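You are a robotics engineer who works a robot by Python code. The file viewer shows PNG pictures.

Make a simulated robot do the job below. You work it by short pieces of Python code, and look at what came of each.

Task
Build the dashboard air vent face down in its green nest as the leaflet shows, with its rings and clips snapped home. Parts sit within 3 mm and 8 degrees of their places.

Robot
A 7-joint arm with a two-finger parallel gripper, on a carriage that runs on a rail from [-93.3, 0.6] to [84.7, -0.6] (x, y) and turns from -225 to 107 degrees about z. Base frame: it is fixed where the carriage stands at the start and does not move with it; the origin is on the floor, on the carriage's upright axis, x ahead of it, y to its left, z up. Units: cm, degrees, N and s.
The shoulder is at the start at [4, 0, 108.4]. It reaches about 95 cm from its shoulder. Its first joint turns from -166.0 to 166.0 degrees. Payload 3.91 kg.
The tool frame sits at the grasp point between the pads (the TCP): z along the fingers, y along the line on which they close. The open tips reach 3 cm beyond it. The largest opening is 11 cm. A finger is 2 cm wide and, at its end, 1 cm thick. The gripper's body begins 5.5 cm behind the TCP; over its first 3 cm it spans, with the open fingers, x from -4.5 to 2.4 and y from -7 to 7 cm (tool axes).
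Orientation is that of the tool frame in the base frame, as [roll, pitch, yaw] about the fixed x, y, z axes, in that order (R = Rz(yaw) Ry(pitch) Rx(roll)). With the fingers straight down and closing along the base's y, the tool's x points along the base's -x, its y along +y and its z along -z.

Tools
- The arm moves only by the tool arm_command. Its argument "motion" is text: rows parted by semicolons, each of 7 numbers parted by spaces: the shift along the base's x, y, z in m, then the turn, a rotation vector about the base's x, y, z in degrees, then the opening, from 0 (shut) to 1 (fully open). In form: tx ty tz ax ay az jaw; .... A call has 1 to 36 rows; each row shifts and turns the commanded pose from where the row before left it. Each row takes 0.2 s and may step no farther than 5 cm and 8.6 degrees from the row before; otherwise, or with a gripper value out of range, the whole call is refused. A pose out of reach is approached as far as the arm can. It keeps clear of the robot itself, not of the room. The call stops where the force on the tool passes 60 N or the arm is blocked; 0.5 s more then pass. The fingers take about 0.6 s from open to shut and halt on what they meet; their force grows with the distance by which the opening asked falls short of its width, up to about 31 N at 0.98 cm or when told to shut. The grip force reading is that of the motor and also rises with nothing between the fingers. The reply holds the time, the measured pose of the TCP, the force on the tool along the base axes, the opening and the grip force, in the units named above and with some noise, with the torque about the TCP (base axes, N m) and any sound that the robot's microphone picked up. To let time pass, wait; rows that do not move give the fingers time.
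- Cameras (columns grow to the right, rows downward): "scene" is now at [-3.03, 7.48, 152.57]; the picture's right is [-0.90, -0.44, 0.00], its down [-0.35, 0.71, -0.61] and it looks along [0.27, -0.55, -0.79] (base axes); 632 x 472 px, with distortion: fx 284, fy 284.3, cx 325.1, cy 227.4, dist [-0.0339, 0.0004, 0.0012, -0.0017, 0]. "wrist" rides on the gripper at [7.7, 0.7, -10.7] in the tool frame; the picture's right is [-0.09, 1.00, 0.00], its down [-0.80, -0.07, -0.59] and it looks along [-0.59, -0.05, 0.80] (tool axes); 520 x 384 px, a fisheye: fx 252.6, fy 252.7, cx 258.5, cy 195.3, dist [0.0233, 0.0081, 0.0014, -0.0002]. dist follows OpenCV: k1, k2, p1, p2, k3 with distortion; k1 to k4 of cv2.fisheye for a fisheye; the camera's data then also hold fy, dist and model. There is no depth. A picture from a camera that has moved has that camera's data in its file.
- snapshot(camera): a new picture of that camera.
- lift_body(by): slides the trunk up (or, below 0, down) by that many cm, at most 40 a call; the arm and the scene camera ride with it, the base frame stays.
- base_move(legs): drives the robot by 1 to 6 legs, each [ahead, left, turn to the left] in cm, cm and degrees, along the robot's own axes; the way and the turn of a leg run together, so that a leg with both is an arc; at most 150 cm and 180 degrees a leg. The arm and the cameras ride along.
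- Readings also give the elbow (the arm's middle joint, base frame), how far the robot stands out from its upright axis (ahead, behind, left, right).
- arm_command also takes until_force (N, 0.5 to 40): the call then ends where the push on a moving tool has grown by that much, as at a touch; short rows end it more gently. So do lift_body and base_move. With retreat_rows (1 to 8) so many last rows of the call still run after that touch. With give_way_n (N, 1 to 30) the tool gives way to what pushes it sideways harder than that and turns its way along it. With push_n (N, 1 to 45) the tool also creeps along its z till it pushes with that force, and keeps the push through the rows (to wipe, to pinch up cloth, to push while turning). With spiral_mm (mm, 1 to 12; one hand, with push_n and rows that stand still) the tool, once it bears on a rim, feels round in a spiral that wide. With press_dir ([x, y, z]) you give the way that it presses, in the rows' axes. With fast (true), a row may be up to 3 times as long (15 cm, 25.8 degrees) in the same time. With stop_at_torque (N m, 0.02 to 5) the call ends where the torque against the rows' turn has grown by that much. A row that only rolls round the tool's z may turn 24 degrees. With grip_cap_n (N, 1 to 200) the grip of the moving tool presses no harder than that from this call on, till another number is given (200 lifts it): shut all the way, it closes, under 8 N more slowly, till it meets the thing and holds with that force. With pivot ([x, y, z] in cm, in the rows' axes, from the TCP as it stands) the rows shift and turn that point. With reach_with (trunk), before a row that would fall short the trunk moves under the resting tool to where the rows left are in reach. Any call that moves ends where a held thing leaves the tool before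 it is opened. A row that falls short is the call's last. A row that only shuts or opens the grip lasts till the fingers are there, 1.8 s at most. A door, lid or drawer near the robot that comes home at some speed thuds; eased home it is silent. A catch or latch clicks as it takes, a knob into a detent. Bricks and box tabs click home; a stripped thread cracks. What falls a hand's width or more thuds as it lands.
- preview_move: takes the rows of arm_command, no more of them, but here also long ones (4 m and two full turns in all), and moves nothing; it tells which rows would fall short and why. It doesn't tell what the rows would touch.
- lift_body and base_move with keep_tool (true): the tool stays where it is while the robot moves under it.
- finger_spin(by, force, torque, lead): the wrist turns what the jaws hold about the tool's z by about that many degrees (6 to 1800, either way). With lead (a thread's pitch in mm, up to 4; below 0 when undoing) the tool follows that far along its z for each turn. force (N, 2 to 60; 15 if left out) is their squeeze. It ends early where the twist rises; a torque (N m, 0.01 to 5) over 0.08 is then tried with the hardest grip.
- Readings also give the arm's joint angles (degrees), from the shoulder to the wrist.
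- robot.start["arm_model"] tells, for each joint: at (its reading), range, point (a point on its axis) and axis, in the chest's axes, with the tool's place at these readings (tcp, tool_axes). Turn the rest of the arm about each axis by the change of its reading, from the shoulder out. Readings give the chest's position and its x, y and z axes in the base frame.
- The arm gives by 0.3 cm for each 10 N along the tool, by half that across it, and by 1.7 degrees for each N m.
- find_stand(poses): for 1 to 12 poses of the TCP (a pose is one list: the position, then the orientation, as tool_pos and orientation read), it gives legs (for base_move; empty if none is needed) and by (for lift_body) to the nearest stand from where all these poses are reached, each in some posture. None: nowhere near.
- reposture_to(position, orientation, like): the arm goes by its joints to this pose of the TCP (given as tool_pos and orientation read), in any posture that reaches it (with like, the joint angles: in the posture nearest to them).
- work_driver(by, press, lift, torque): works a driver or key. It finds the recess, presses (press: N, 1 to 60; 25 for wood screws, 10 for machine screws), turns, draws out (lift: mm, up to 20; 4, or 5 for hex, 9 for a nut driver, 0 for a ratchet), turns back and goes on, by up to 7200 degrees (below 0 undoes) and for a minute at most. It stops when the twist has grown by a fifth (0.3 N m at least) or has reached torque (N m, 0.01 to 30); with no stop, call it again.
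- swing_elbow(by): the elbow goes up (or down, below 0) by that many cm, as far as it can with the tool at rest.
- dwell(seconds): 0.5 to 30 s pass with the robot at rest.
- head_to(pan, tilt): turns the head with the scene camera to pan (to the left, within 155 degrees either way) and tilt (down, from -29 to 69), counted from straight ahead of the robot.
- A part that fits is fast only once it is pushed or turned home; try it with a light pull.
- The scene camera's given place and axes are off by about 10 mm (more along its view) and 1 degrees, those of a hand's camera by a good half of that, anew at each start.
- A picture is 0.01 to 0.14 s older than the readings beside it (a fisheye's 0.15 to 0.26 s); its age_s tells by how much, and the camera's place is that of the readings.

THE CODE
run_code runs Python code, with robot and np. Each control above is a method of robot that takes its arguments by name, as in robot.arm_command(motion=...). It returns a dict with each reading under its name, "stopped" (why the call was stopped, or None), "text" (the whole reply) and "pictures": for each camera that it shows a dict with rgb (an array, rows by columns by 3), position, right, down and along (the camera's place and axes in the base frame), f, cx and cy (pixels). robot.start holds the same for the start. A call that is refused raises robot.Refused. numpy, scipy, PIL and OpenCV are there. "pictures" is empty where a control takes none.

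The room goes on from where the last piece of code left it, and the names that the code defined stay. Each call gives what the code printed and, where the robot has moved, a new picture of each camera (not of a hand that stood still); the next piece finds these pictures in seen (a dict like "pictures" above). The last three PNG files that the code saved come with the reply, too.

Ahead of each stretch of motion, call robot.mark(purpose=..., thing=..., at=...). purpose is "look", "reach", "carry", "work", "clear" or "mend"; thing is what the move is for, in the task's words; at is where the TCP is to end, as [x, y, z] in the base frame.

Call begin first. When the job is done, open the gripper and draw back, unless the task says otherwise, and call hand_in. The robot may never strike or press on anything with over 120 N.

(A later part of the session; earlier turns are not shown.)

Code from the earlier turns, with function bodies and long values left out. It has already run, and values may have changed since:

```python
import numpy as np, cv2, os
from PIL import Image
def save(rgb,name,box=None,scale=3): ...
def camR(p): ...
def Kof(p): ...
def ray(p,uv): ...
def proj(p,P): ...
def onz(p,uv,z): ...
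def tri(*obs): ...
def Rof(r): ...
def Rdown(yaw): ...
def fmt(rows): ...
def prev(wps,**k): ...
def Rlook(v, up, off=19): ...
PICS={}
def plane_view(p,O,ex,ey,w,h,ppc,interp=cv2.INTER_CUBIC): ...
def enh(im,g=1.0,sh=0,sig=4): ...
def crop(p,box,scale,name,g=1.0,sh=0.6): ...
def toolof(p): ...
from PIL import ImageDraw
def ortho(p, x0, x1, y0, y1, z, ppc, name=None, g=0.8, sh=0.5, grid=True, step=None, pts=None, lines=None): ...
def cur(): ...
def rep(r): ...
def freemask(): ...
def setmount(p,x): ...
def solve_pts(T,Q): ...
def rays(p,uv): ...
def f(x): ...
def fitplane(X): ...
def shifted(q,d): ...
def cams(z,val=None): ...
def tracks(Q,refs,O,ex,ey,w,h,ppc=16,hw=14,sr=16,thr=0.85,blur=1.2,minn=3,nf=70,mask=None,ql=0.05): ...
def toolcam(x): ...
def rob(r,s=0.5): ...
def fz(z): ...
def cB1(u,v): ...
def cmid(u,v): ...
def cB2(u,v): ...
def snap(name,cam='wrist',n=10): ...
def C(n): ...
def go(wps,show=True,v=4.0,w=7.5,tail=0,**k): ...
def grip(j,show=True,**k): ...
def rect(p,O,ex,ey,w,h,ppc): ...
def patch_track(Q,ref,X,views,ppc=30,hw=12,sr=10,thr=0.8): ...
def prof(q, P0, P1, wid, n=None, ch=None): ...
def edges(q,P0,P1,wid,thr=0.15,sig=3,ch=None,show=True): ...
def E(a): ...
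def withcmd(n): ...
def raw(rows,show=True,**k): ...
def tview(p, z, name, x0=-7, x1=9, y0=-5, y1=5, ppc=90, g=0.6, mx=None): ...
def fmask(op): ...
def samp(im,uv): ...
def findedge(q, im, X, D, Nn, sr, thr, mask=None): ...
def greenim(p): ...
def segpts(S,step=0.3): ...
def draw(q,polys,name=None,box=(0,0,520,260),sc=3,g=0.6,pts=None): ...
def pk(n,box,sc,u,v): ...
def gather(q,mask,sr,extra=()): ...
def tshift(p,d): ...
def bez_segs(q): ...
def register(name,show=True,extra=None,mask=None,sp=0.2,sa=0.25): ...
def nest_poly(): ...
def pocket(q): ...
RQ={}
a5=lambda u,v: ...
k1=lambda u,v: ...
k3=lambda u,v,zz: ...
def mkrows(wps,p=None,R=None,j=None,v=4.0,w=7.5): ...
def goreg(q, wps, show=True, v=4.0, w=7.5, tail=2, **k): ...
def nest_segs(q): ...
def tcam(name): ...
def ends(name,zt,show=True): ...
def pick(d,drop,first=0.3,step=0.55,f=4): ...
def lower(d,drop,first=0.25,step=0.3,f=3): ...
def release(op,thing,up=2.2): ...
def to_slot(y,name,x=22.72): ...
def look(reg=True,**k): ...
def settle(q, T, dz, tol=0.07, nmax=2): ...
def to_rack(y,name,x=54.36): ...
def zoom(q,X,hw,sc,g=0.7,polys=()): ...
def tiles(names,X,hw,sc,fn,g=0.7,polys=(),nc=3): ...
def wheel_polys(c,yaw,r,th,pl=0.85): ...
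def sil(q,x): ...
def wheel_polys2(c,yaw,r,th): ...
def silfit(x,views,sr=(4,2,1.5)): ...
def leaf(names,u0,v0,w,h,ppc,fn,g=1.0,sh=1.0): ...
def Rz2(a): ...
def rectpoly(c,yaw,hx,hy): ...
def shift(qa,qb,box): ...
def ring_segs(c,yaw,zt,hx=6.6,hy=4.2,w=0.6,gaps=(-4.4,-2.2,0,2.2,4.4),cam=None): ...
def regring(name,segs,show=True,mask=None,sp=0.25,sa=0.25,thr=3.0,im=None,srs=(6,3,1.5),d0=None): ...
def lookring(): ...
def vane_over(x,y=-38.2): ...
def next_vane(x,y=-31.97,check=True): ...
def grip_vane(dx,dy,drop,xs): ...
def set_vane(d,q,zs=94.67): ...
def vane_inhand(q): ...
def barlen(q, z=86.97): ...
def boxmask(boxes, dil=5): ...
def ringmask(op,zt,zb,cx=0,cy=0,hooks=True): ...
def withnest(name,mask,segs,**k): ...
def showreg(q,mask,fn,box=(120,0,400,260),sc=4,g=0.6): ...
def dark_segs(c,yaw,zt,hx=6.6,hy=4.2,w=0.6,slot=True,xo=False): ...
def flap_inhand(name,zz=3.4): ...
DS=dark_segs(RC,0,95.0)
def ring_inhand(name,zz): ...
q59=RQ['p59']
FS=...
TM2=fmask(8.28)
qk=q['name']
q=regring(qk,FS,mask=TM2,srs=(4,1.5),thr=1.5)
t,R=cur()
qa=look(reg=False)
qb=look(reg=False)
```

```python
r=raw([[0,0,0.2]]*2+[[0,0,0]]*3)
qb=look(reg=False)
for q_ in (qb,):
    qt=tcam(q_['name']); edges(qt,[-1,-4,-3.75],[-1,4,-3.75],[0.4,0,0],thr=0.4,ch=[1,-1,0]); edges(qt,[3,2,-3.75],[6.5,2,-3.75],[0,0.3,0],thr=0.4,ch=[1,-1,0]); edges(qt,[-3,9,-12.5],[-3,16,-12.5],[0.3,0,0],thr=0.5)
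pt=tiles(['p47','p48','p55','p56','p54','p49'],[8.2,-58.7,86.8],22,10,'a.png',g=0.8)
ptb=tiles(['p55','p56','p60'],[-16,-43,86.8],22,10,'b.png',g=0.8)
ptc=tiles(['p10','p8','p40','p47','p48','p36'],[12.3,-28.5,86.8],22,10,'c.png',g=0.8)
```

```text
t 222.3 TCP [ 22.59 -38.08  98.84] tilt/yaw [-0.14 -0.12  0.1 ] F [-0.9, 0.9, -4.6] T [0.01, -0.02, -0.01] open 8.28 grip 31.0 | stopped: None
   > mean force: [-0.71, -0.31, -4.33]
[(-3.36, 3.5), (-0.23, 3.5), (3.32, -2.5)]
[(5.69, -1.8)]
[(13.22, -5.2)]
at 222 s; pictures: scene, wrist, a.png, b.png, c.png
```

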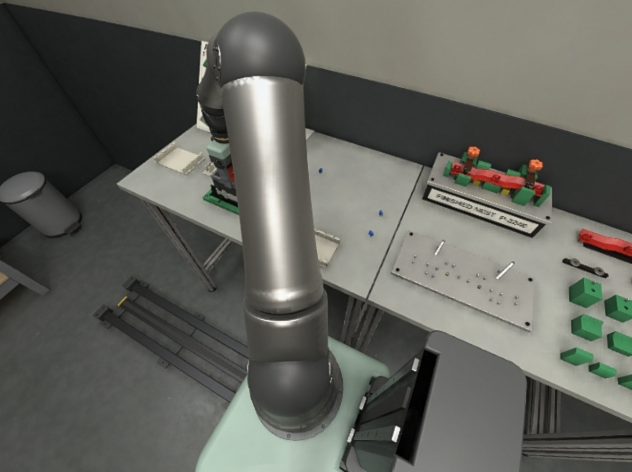

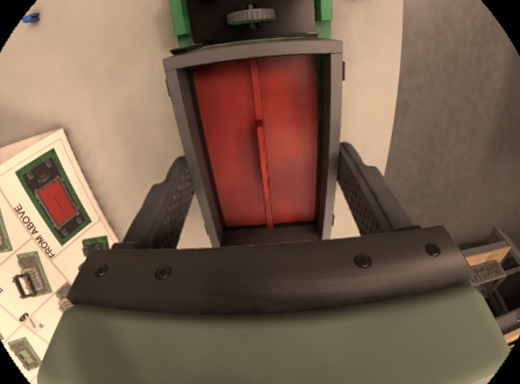

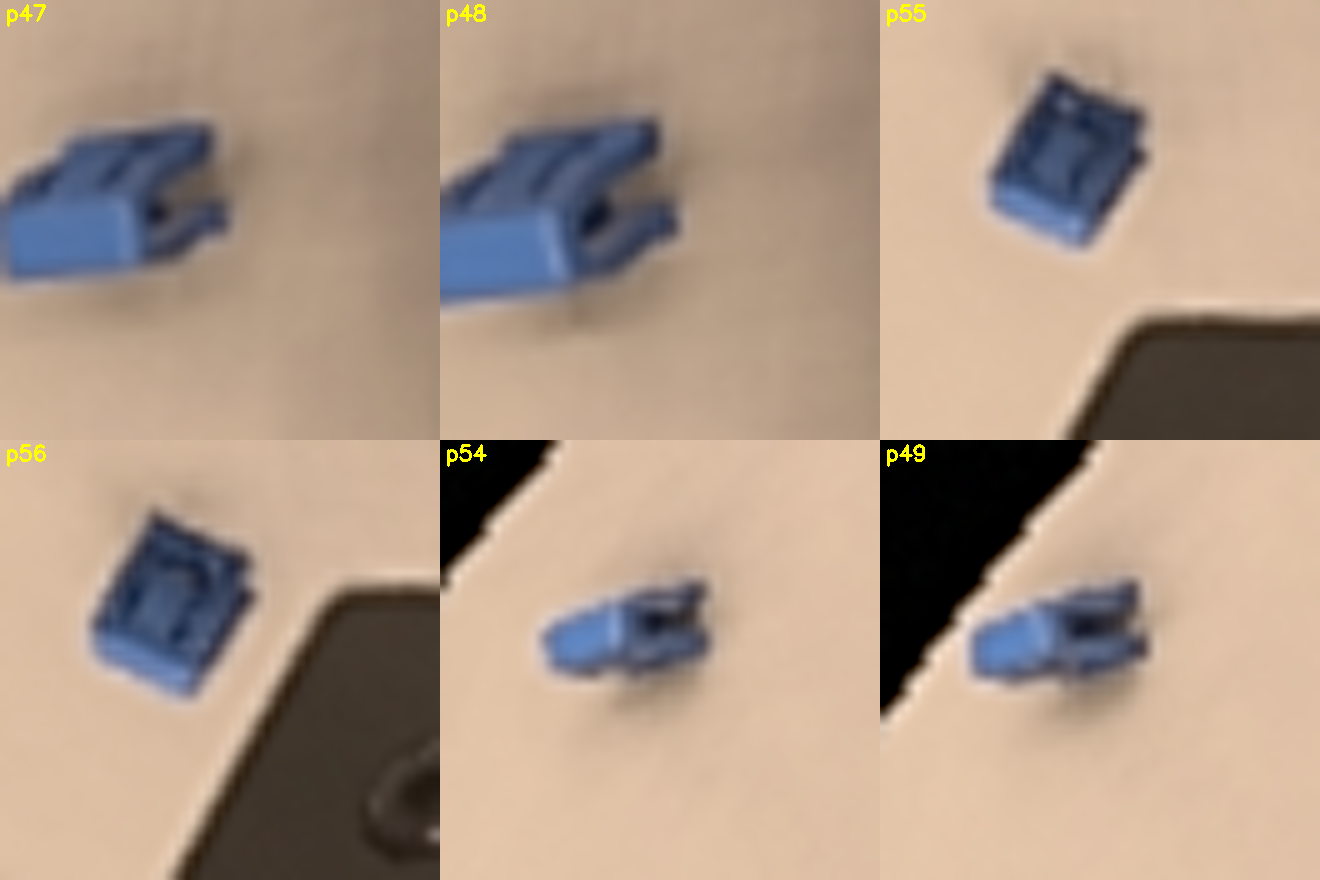

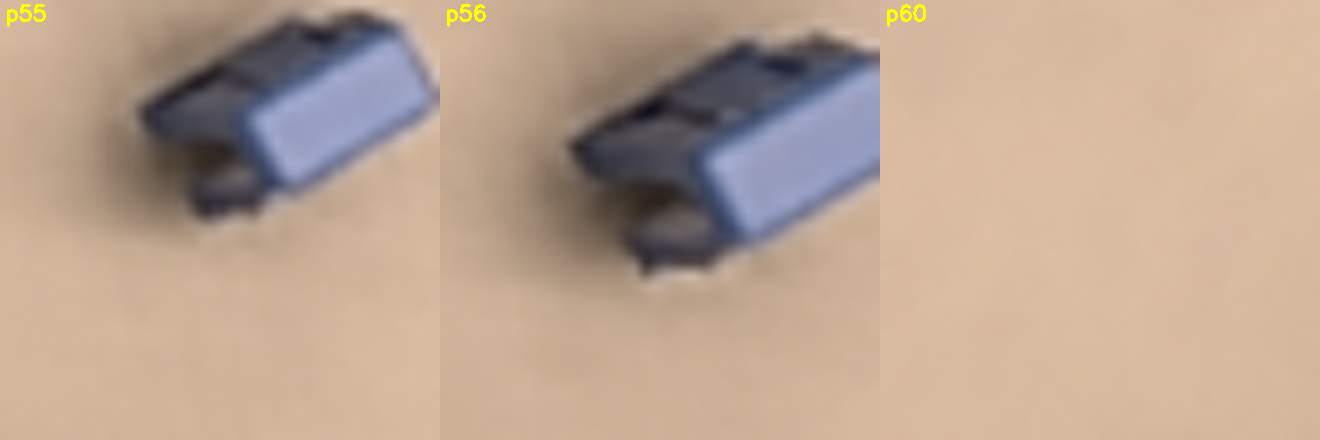

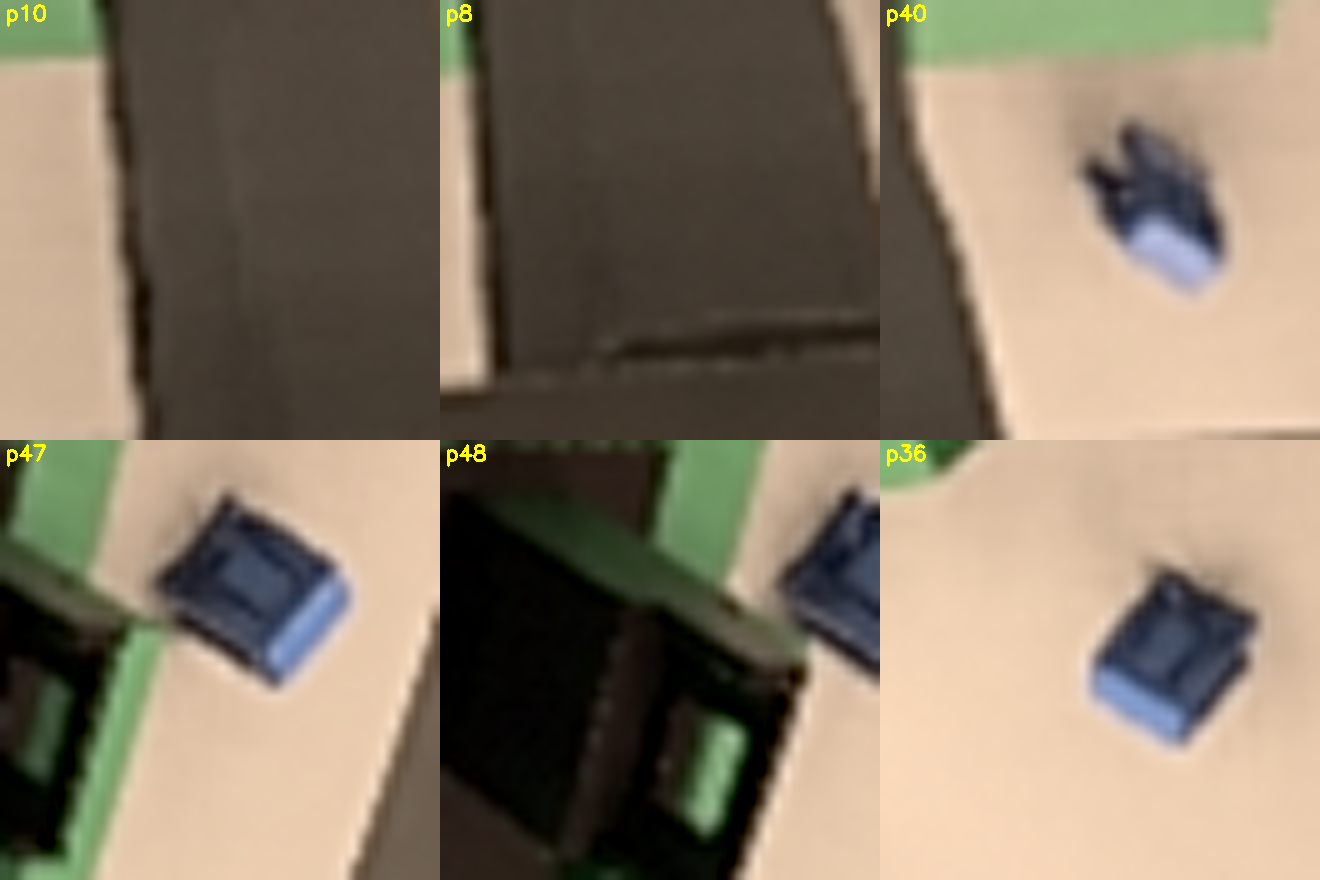

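```python
def tiles2(names,X,hw,sc,fn,g=0.45,nc=3): return tiles(names,X,hw,sc,fn,g=g,nc=nc)
pa=tiles2(['p10','p8','p40','p47','p48','p36'],[11.5,-41.4,89.6],30,8,'a.png')
pb=tiles2(['p10','p8','p40','p47','p48','p36'],[11.5,-34.9,89.6],30,8,'b.png')
leaf(['L2','L1'],16,18.5,23,9.5,68,'c.png',0.7)
```

```text
at 222 s; pictures: a.png, b.png, c.png
```

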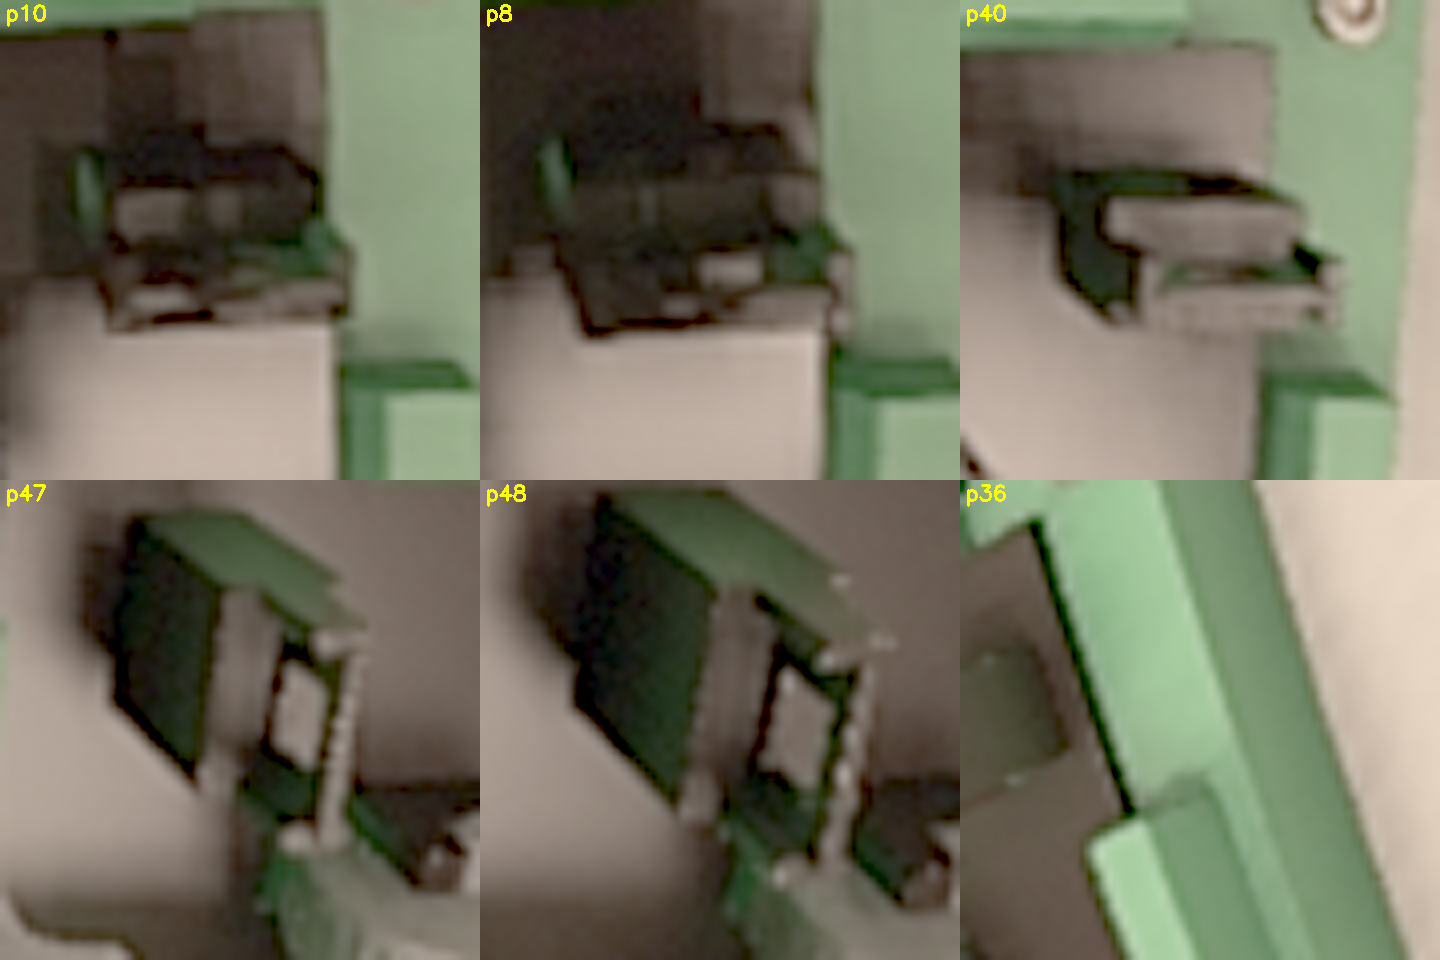

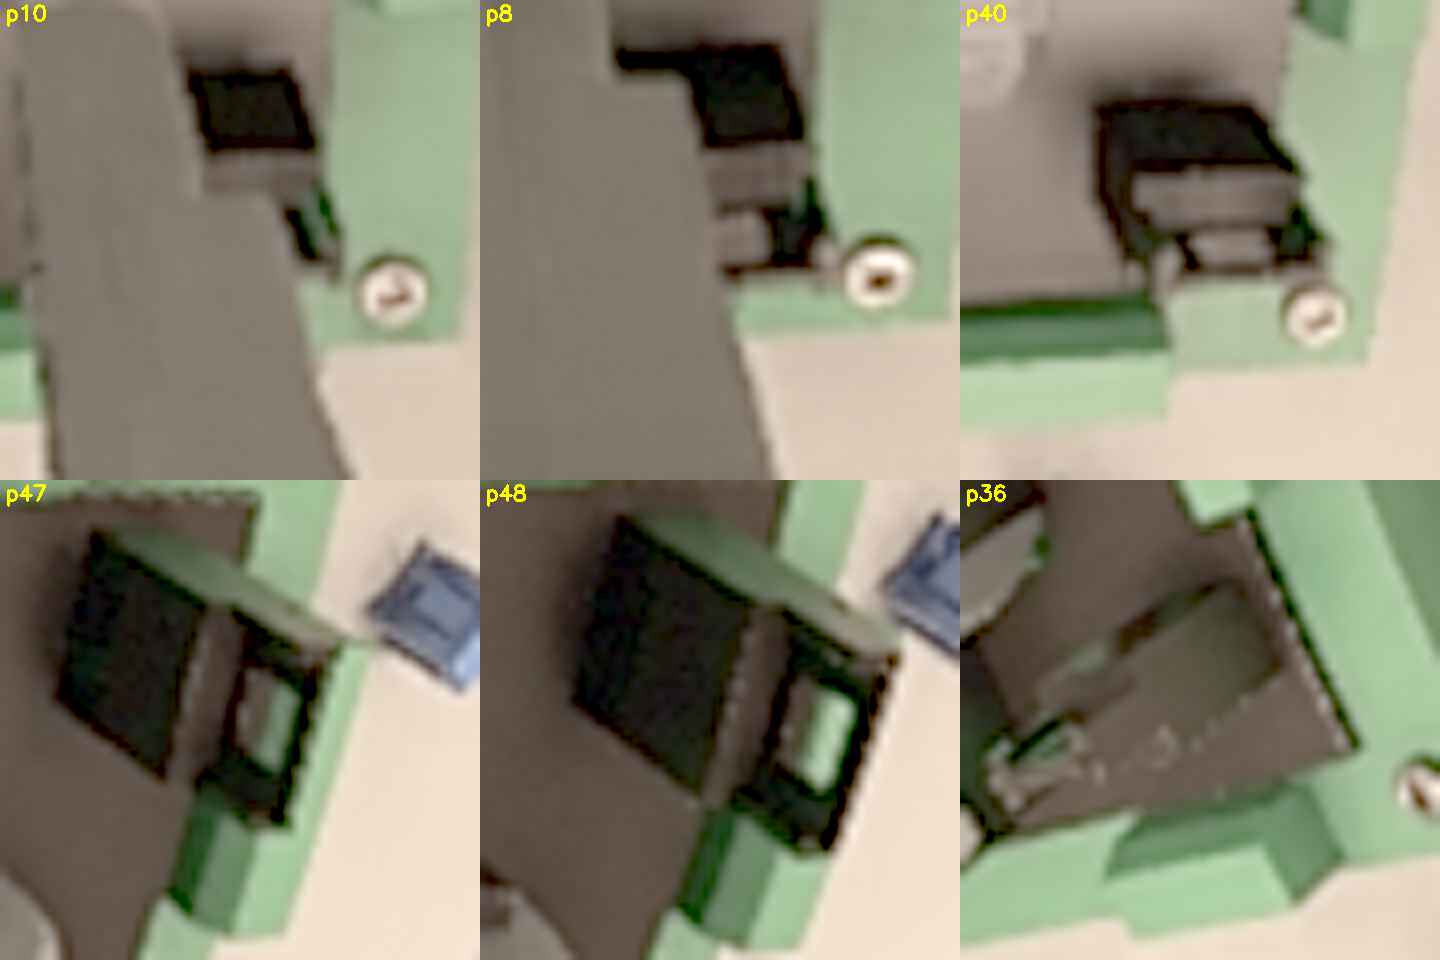

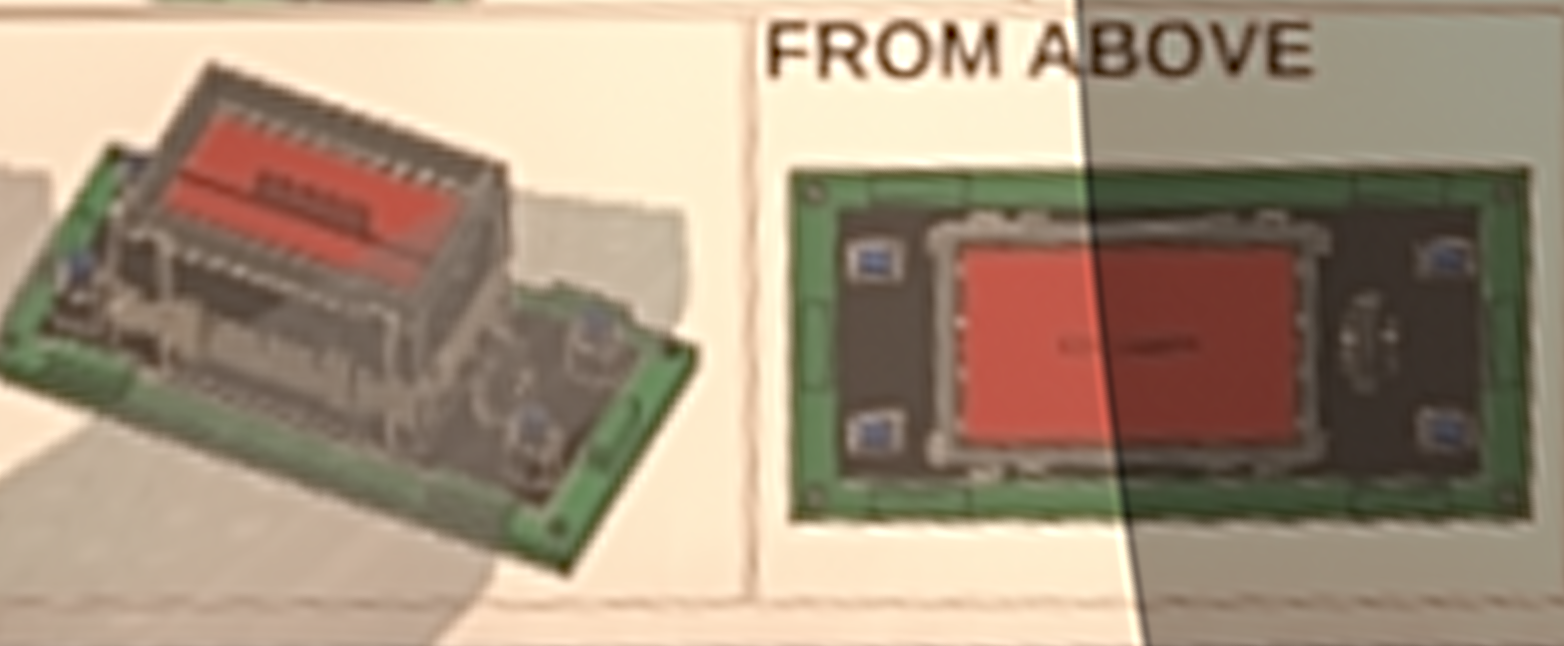

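```python
for n,zt,zb in (('p47',3.85,7.2),('p48',1.62,4.95)):
    m=ringmask(PICS[n]['open'],zt,zb); 
    q=register(n,mask=m,extra=pocket); q['name']=n; RQ[n]=q
for n in ('p38','p39','p40','p35','p10'):
    a=register(n,extra=pocket); print('   was',RQ[n]['tcp'])
pa=tiles(['p40','p39','p35','p47','p48','p38'],[11.5,-41.1,90.0],24,10,'a.png',g=0.45)
pb=tiles(['p40','p39','p35','p47','p48','p38'],[11.5,-35.1,90.0],24,10,'b.png',g=0.45)
```

```text
p47 n 65 d [ 0.23 -0.58  0.27  0.08  0.02 -0.04] rms 0.20 sd [0.04 0.03 0.1  0.22 0.21 0.12] TCP [ 12.31 -51.12  93.39]
p48 n 46 d [ 0.31 -0.16 -0.12 -0.13  0.03 -0.05] rms 0.15 sd [0.04 0.04 0.09 0.22 0.21 0.14] TCP [ 12.58 -50.61  90.79]
p38 n 118 d [ 0.31 -0.18  0.15 -0.   -0.19 -0.17] rms 0.17 sd [0.05 0.03 0.03 0.18 0.17 0.07] TCP [ 18.2  -38.32  96.37]
   was [ 18.01 -38.29  96.52]
p39 n 113 d [ 0.43 -0.31  0.08 -0.12 -0.23 -0.22] rms 0.15 sd [0.05 0.03 0.02 0.17 0.16 0.07] TCP [ 18.45 -38.2   94.69]
   was [ 18.25 -38.17  94.85]
p40 n 130 d [ 0.4  -0.29 -0.06 -0.2  -0.28 -0.18] rms 0.21 sd [0.05 0.04 0.03 0.18 0.17 0.08] TCP [ 18.38 -38.17  96.9 ]
   was [ 18.24 -38.15  97.06]
p35 n 113 d [ 0.38 -0.16  0.05 -0.05 -0.18 -0.12] rms 0.20 sd [0.05 0.03 0.02 0.17 0.17 0.07] TCP [ 20.55 -38.29  94.78]
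   was [ 20.36 -38.24  94.89]
p10 n 132 d [ 0.46 -0.34  0.03 -0.02 -0.08 -0.17] rms 0.17 sd [0.05 0.03 0.05 0.18 0.18 0.07] TCP [ 14.35 -38.21  95.56]
   was [ 14.35 -38.21  95.56]
at 222 s; pictures: a.png, b.png
```

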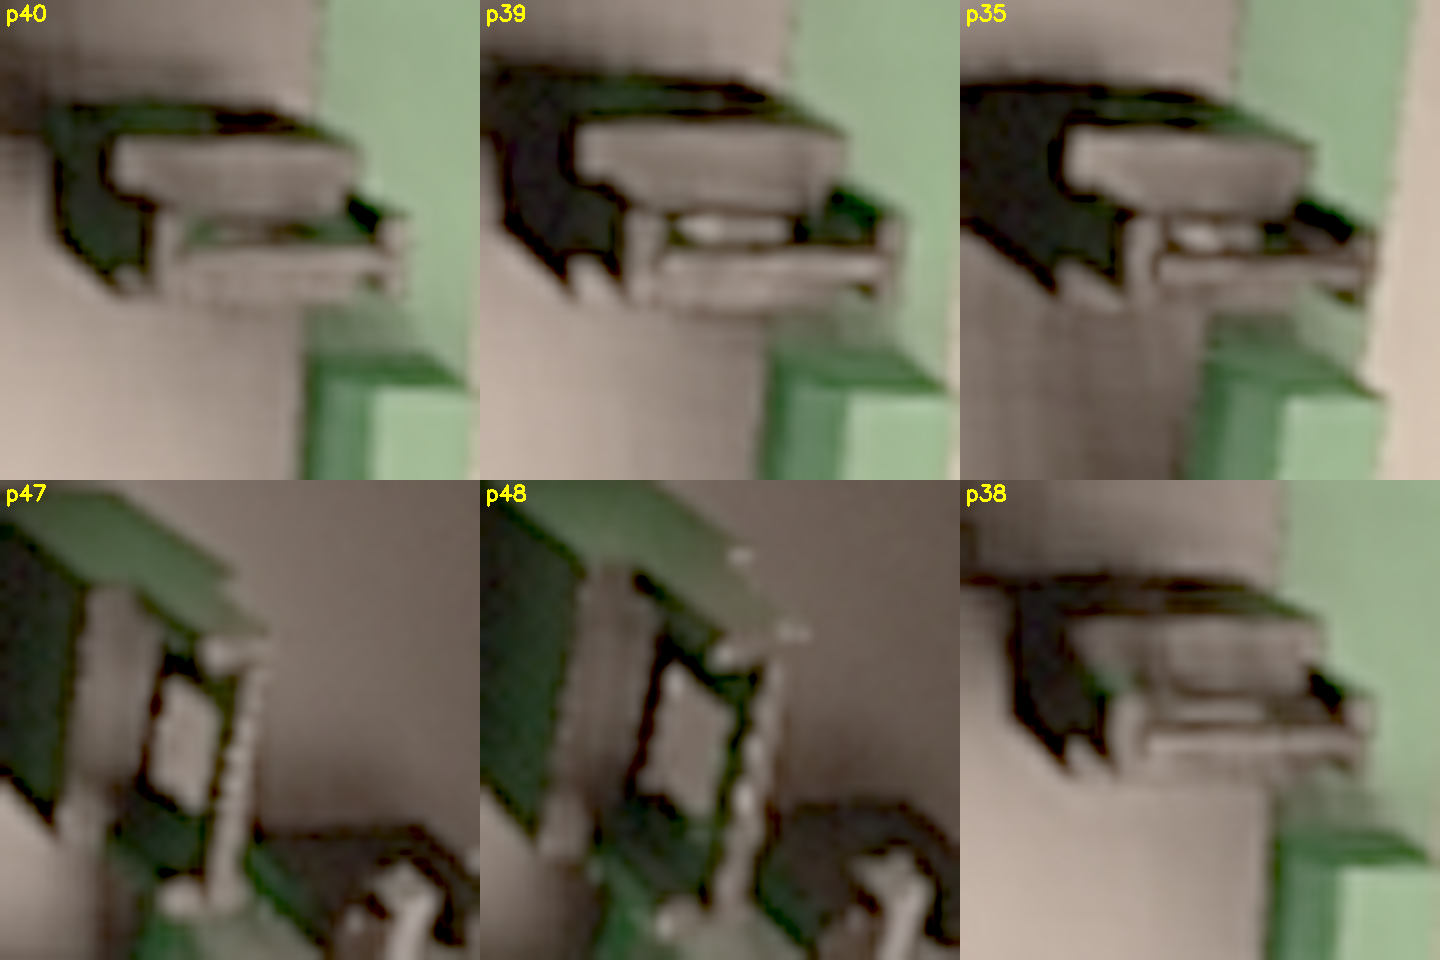

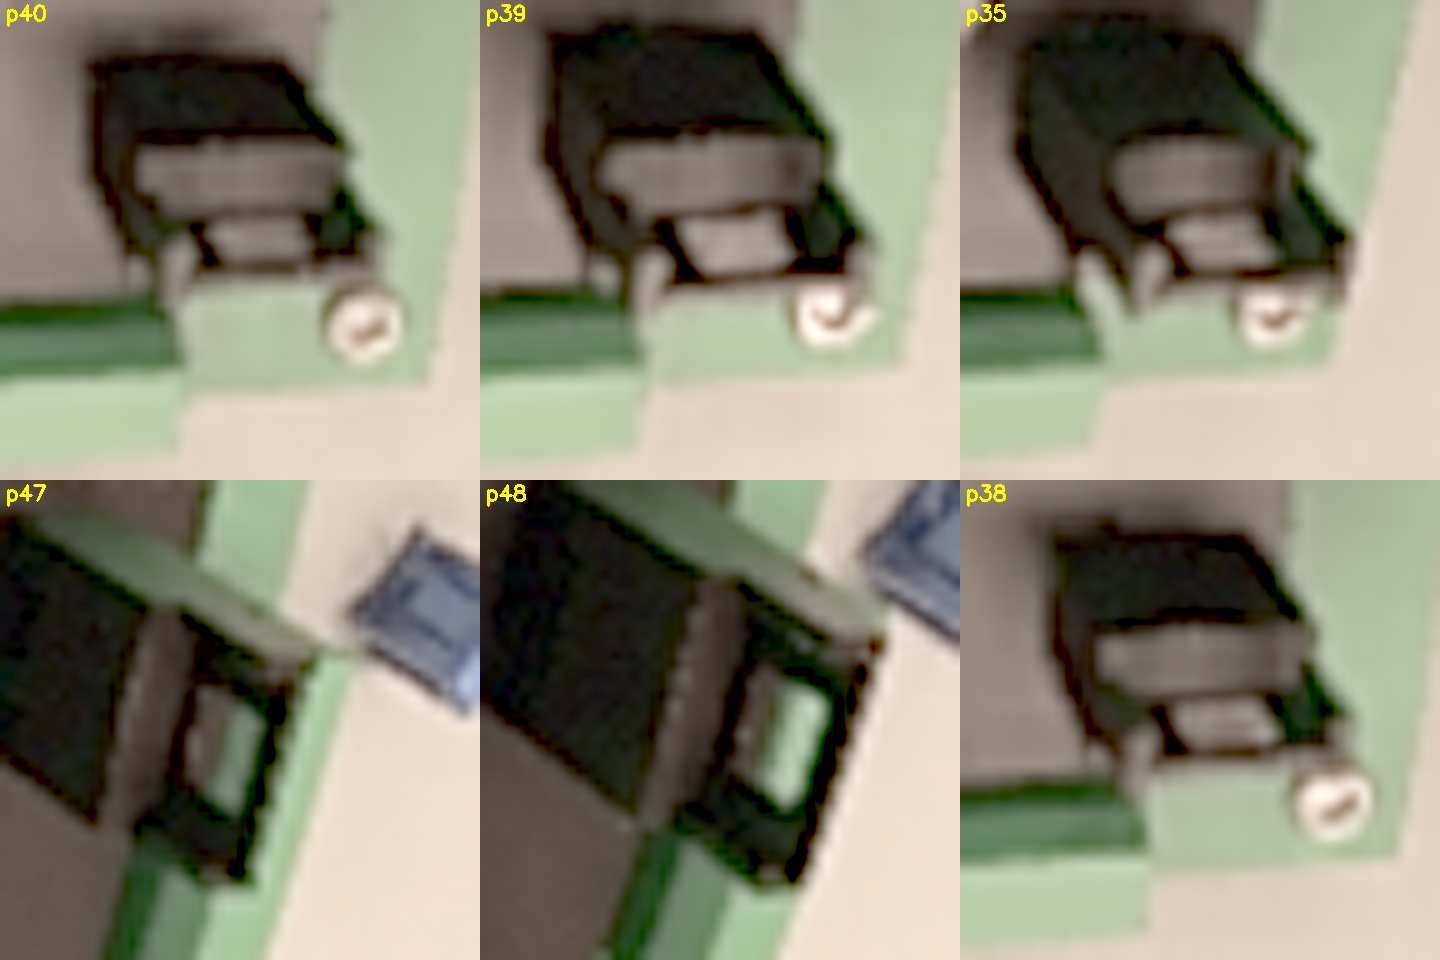

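```python
NQ={n:register(n,extra=pocket,show=False) for n in ('p38','p39','p40','p35')}; NQ['p47']=RQ['p47']; NQ['p48']=RQ['p48']
def T(pf,d,QQ=NQ): return tri(*[(QQ[n],pf(n,*uv)[1]) for n,uv in d.items()])
print('base -x,-y',T(pa,dict(p40=(358,143),p39=(846,133),p35=(1314,148),p47=(88,587),p48=(588,567),p38=(1323,620))))
print('base +x,-y',T(pa,dict(p40=(113,138),p39=(578,122),p35=(1066,128),p47=(57,835),p48=(542,853))))
print('cheek -x',T(pa,dict(p40=(396,255),p39=(893,258),p35=(1366,265),p47=(238,650),p48=(750,648),p38=(1362,735))))
print('cheek +x',T(pa,dict(p40=(167,255),p39=(642,258),p35=(1139,258),p47=(200,905),p48=(700,925),p38=(1128,737))))
print('near base -x,-y',T(pb,dict(p40=(345,145),p39=(830,140),p47=(150,612),p48=(707,580),p38=(1305,625))))
print('near base +x,-y',T(pb,dict(p40=(135,145),p39=(602,140),p47=(100,825),p48=(637,822),p38=(1097,630))))
ortho(NQ['p39'],9,14,-43,-33,90.8,110,'a.png',g=0.45,step=1)
ortho(NQ['p35'],9,14,-43,-33,90.8,110,'b.png',g=0.45,step=1)
ims=[np.array(Image.open(f)) for f in ('a.png','b.png')]; ortho(NQ['p47'],9,14,-43,-33,90.8,110,'b.png',g=0.45,step=1); ims.append(np.array(Image.open('b.png'))); Image.fromarray(np.hstack(ims)).save('a.png')
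pc=tiles(['p19','p20','p21','p24','p25','p28'],[31.6,-41.1,90.0],24,10,'b.png',g=0.45)
pd_=tiles(['p19','p20','p21','p24','p25','p28'],[31.6,-35.1,90.0],24,10,'c.png',g=0.45)
```

```text
base -x,-y (array([ 10.78, -41.86,  89.34]), [array([-0.1, -0.1]), array([-0. , -0.7]), array([-0.4, -0.8]), array([ 2.8, -0.3]), array([-1. , -0.2]), array([-0.2, -0.4])])
base +x,-y (array([ 12.61, -41.85,  89.29]), [array([-0., -0.]), array([ 0.1, -0.2]), array([0.1, 0. ]), array([1.9, 0.1]), array([-2., -0.])])
cheek -x (array([ 10.84, -41.29,  90.28]), [array([-0.2, -0.6]), array([-0.2, -0.7]), array([-0.4, -0.3]), array([ 2.4, -0.3]), array([ 0.2, -0.3]), array([-0.2, -0.7])])
cheek +x (array([ 12.54, -41.28,  90.35]), [array([-0.2, -0.5]), array([-0.1, -0.7]), array([-0.2, -0.1]), array([ 2.3, -0.9]), array([-0.5,  0.5]), array([-0.4, -0.5])])
near base -x,-y (array([ 10.81, -35.78,  89.36]), [array([-0.2,  0.3]), array([-0.1, -0.3]), array([ 0.4, -0.2]), array([-0.6,  0.4]), array([0.5, 0.1])])
near base +x,-y (array([ 12.57, -35.8 ,  89.33]), [array([0.2, 0.8]), array([0.5, 0.5]), array([-0.6,  0. ]), array([-1.4,  0.3]), array([0.3, 0.4])])
at 222 s; pictures: a.png, b.png, c.png
```

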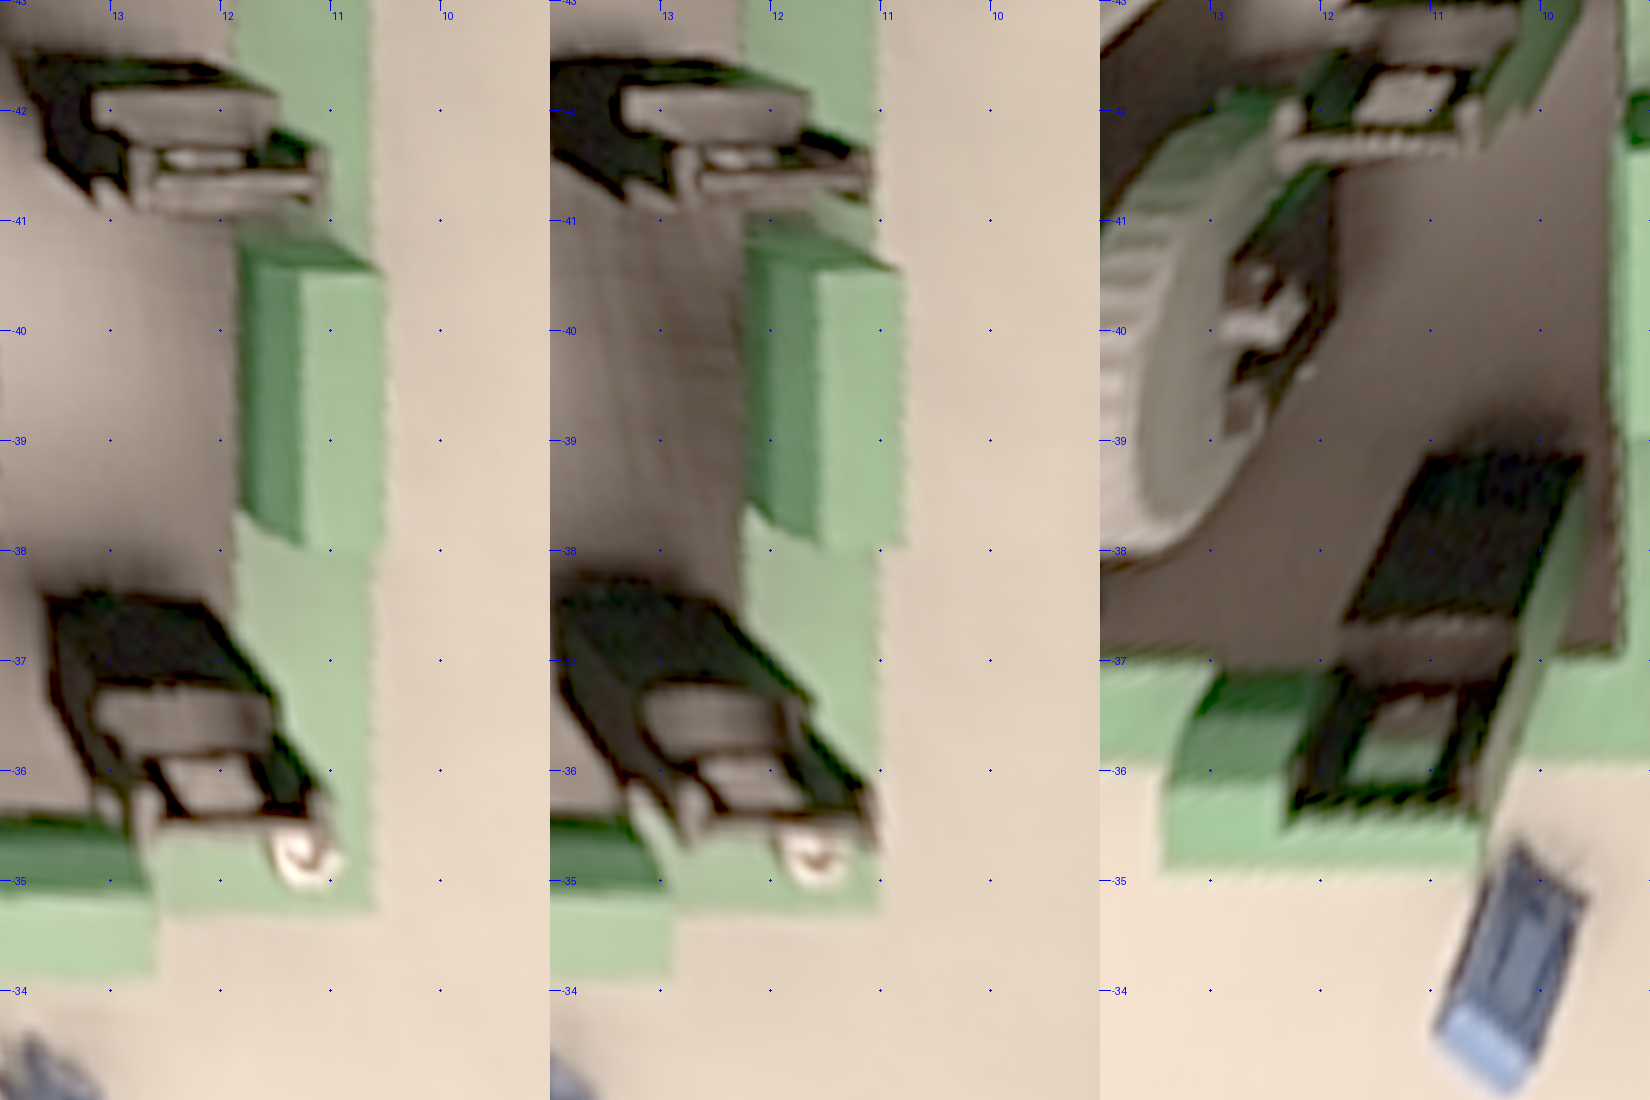

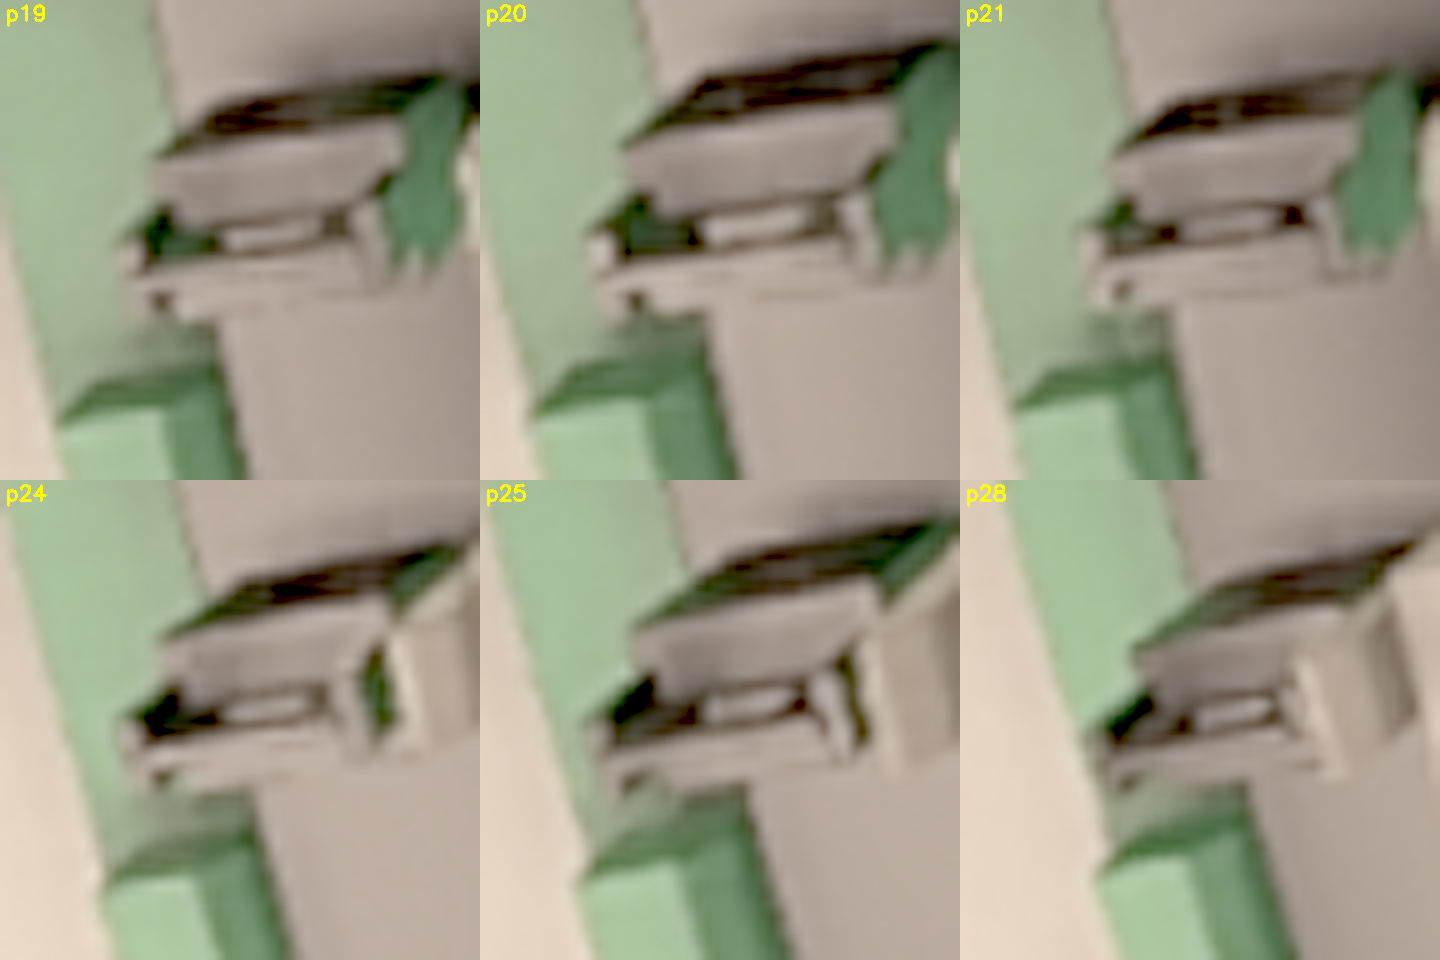

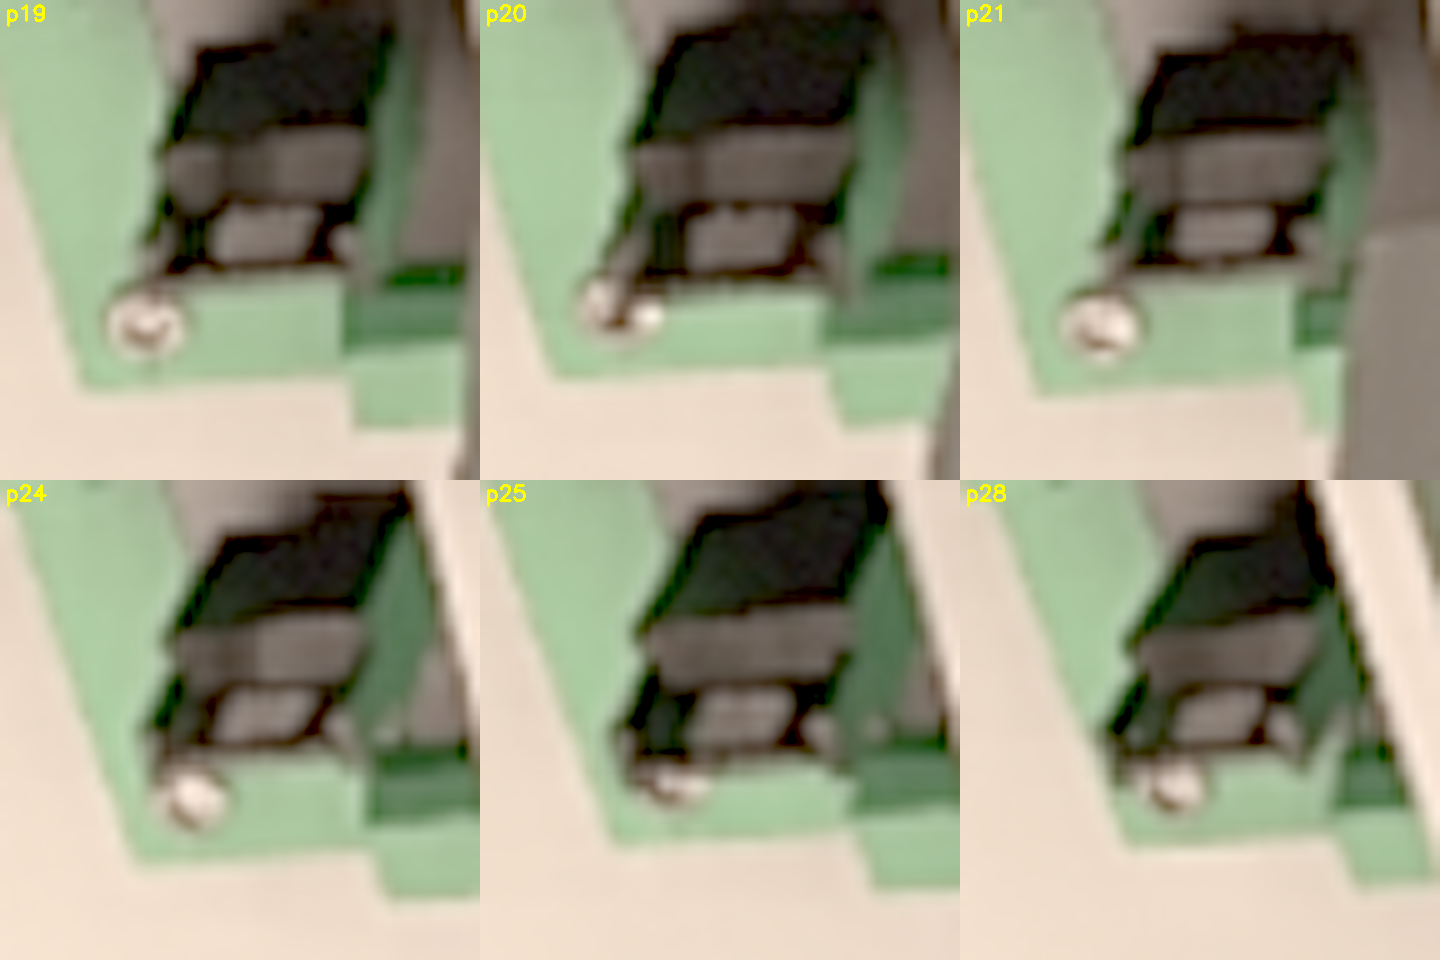

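```python
print([(j['range']) for j in robot.start['arm_model']['joints']] if 'joints' in robot.start['arm_model'] else robot.start['arm_model'])
def views(X,mind=0):
    out=[]
    for n in PICS:
        if 'tcp' not in PICS[n] or PICS[n]['rgb'].shape[1]!=520 or not n.startswith('p'): continue
        q=RQ[n] if n in RQ else C(n); u,v=proj(q,np.array([X]))[0]
        if 8<u<512 and 8<v<376 and fmask(PICS[n]['open'])[int(v),int(u)]: out.append((n,round(float(np.linalg.norm(q['position']-X)),1)))
    return out
for nm,X in dict(A=[12.2,-28.6,86.8],B=[8.3,-58.9,86.8],C=[-16.3,-43,86.8],D=[-16,-51.5,86.8]).items(): print(nm,views(np.array(X)))
def multi(items,z,fn,hw=2.0,ppc=100,nc=4,g=0.8):
    ims=[]
    for n,c in items:
        q=NQ.get(n,RQ[n]); I=ortho(q,c[0]-hw,c[0]+hw,c[1]-hw,c[1]+hw,z,ppc,None,g=g,step=1); ImageDraw.Draw(I).text((5,I.size[1]-14),n,fill=(255,0,0)); ims.append(np.array(I)[:int(2*hw*ppc)-1,:int(2*hw*ppc)-1])
    while len(ims)%nc: ims.append(ims[0]*0)
    Image.fromarray(np.vstack([np.hstack(ims[i:i+nc]) for i in range(0,len(ims),nc)])).save(fn)
multi([(n,(12,-28.8)) for n in ('p40','p39','p47','p36')]+[(n,(7.8,-59)) for n in ('p47','p48','p55','p54')]+[(n,(-16.2,-42.6)) for n in ('p55','p56')]+[(n,(-16.2,-51.5)) for n in ('p60','p61')],87.5,'a.png')
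```

```text
{'at': [66.19, 8.28, 53.58, 103.33, -7.03, 71.86, -10.72], 'range': [[-164.0, 164.0], [-84.0, 118.0], [-147.0, 147.0], [2.0, 147.0], [-164.0, 164.0], [-115.0, 115.0], [-172.0, 172.0]], 'point': [[4.0, 0.0, -16.0], [4.0, 0.0, 0.0], [4.66, -1.5, 11.28], [9.89, -5.81, 37.28], [21.71, -8.51, 37.26], [44.57, -12.84, 29.64], [44.57, -12.84, 22.64]], 'axis': [[0.0, 0.0, -1.0], [0.9149, 0.4037, 0.0], [0.0581, -0.1318, 0.9896], [0.2217, 0.9682, 0.1159], [0.9338, -0.1766, -0.3113], [0.1856, 0.9826, -0.0005], [-0.0001, -0.0005, -1.0]], 'slides': [False, False, False, False, False, False, False], 'tcp': [44.56, -12.85, 9.14], 'tool_axes': [[-1.0, -0.0004, 0.0001], [-0.0004, 1.0, -0.0005], [-0.0001, -0.0005, -1.0]]}
A [('p17', 22.0), ('p18', 20.7), ('p19', 29.3), ('p20', 28.4), ('p21', 29.8), ('p22', 23.3), ('p23', 22.0), ('p24', 28.6), ('p25', 27.4), ('p26', 24.8), ('p27', 23.7), ('p28', 28.0), ('p29', 27.5), ('p30', 26.4), ('p31', 26.5), ('p32', 25.5), ('p33', 27.1), ('p34', 26.9), ('p35', 25.9), ('p36', 28.4), ('p37', 27.3), ('p38', 26.5), ('p39', 25.3), ('p47', 28.4)]
B [('p47', 18.8), ('p48', 16.9)]
C [('p55', 15.8), ('p56', 14.0)]
D []
at 222 s; pictures: a.png
```

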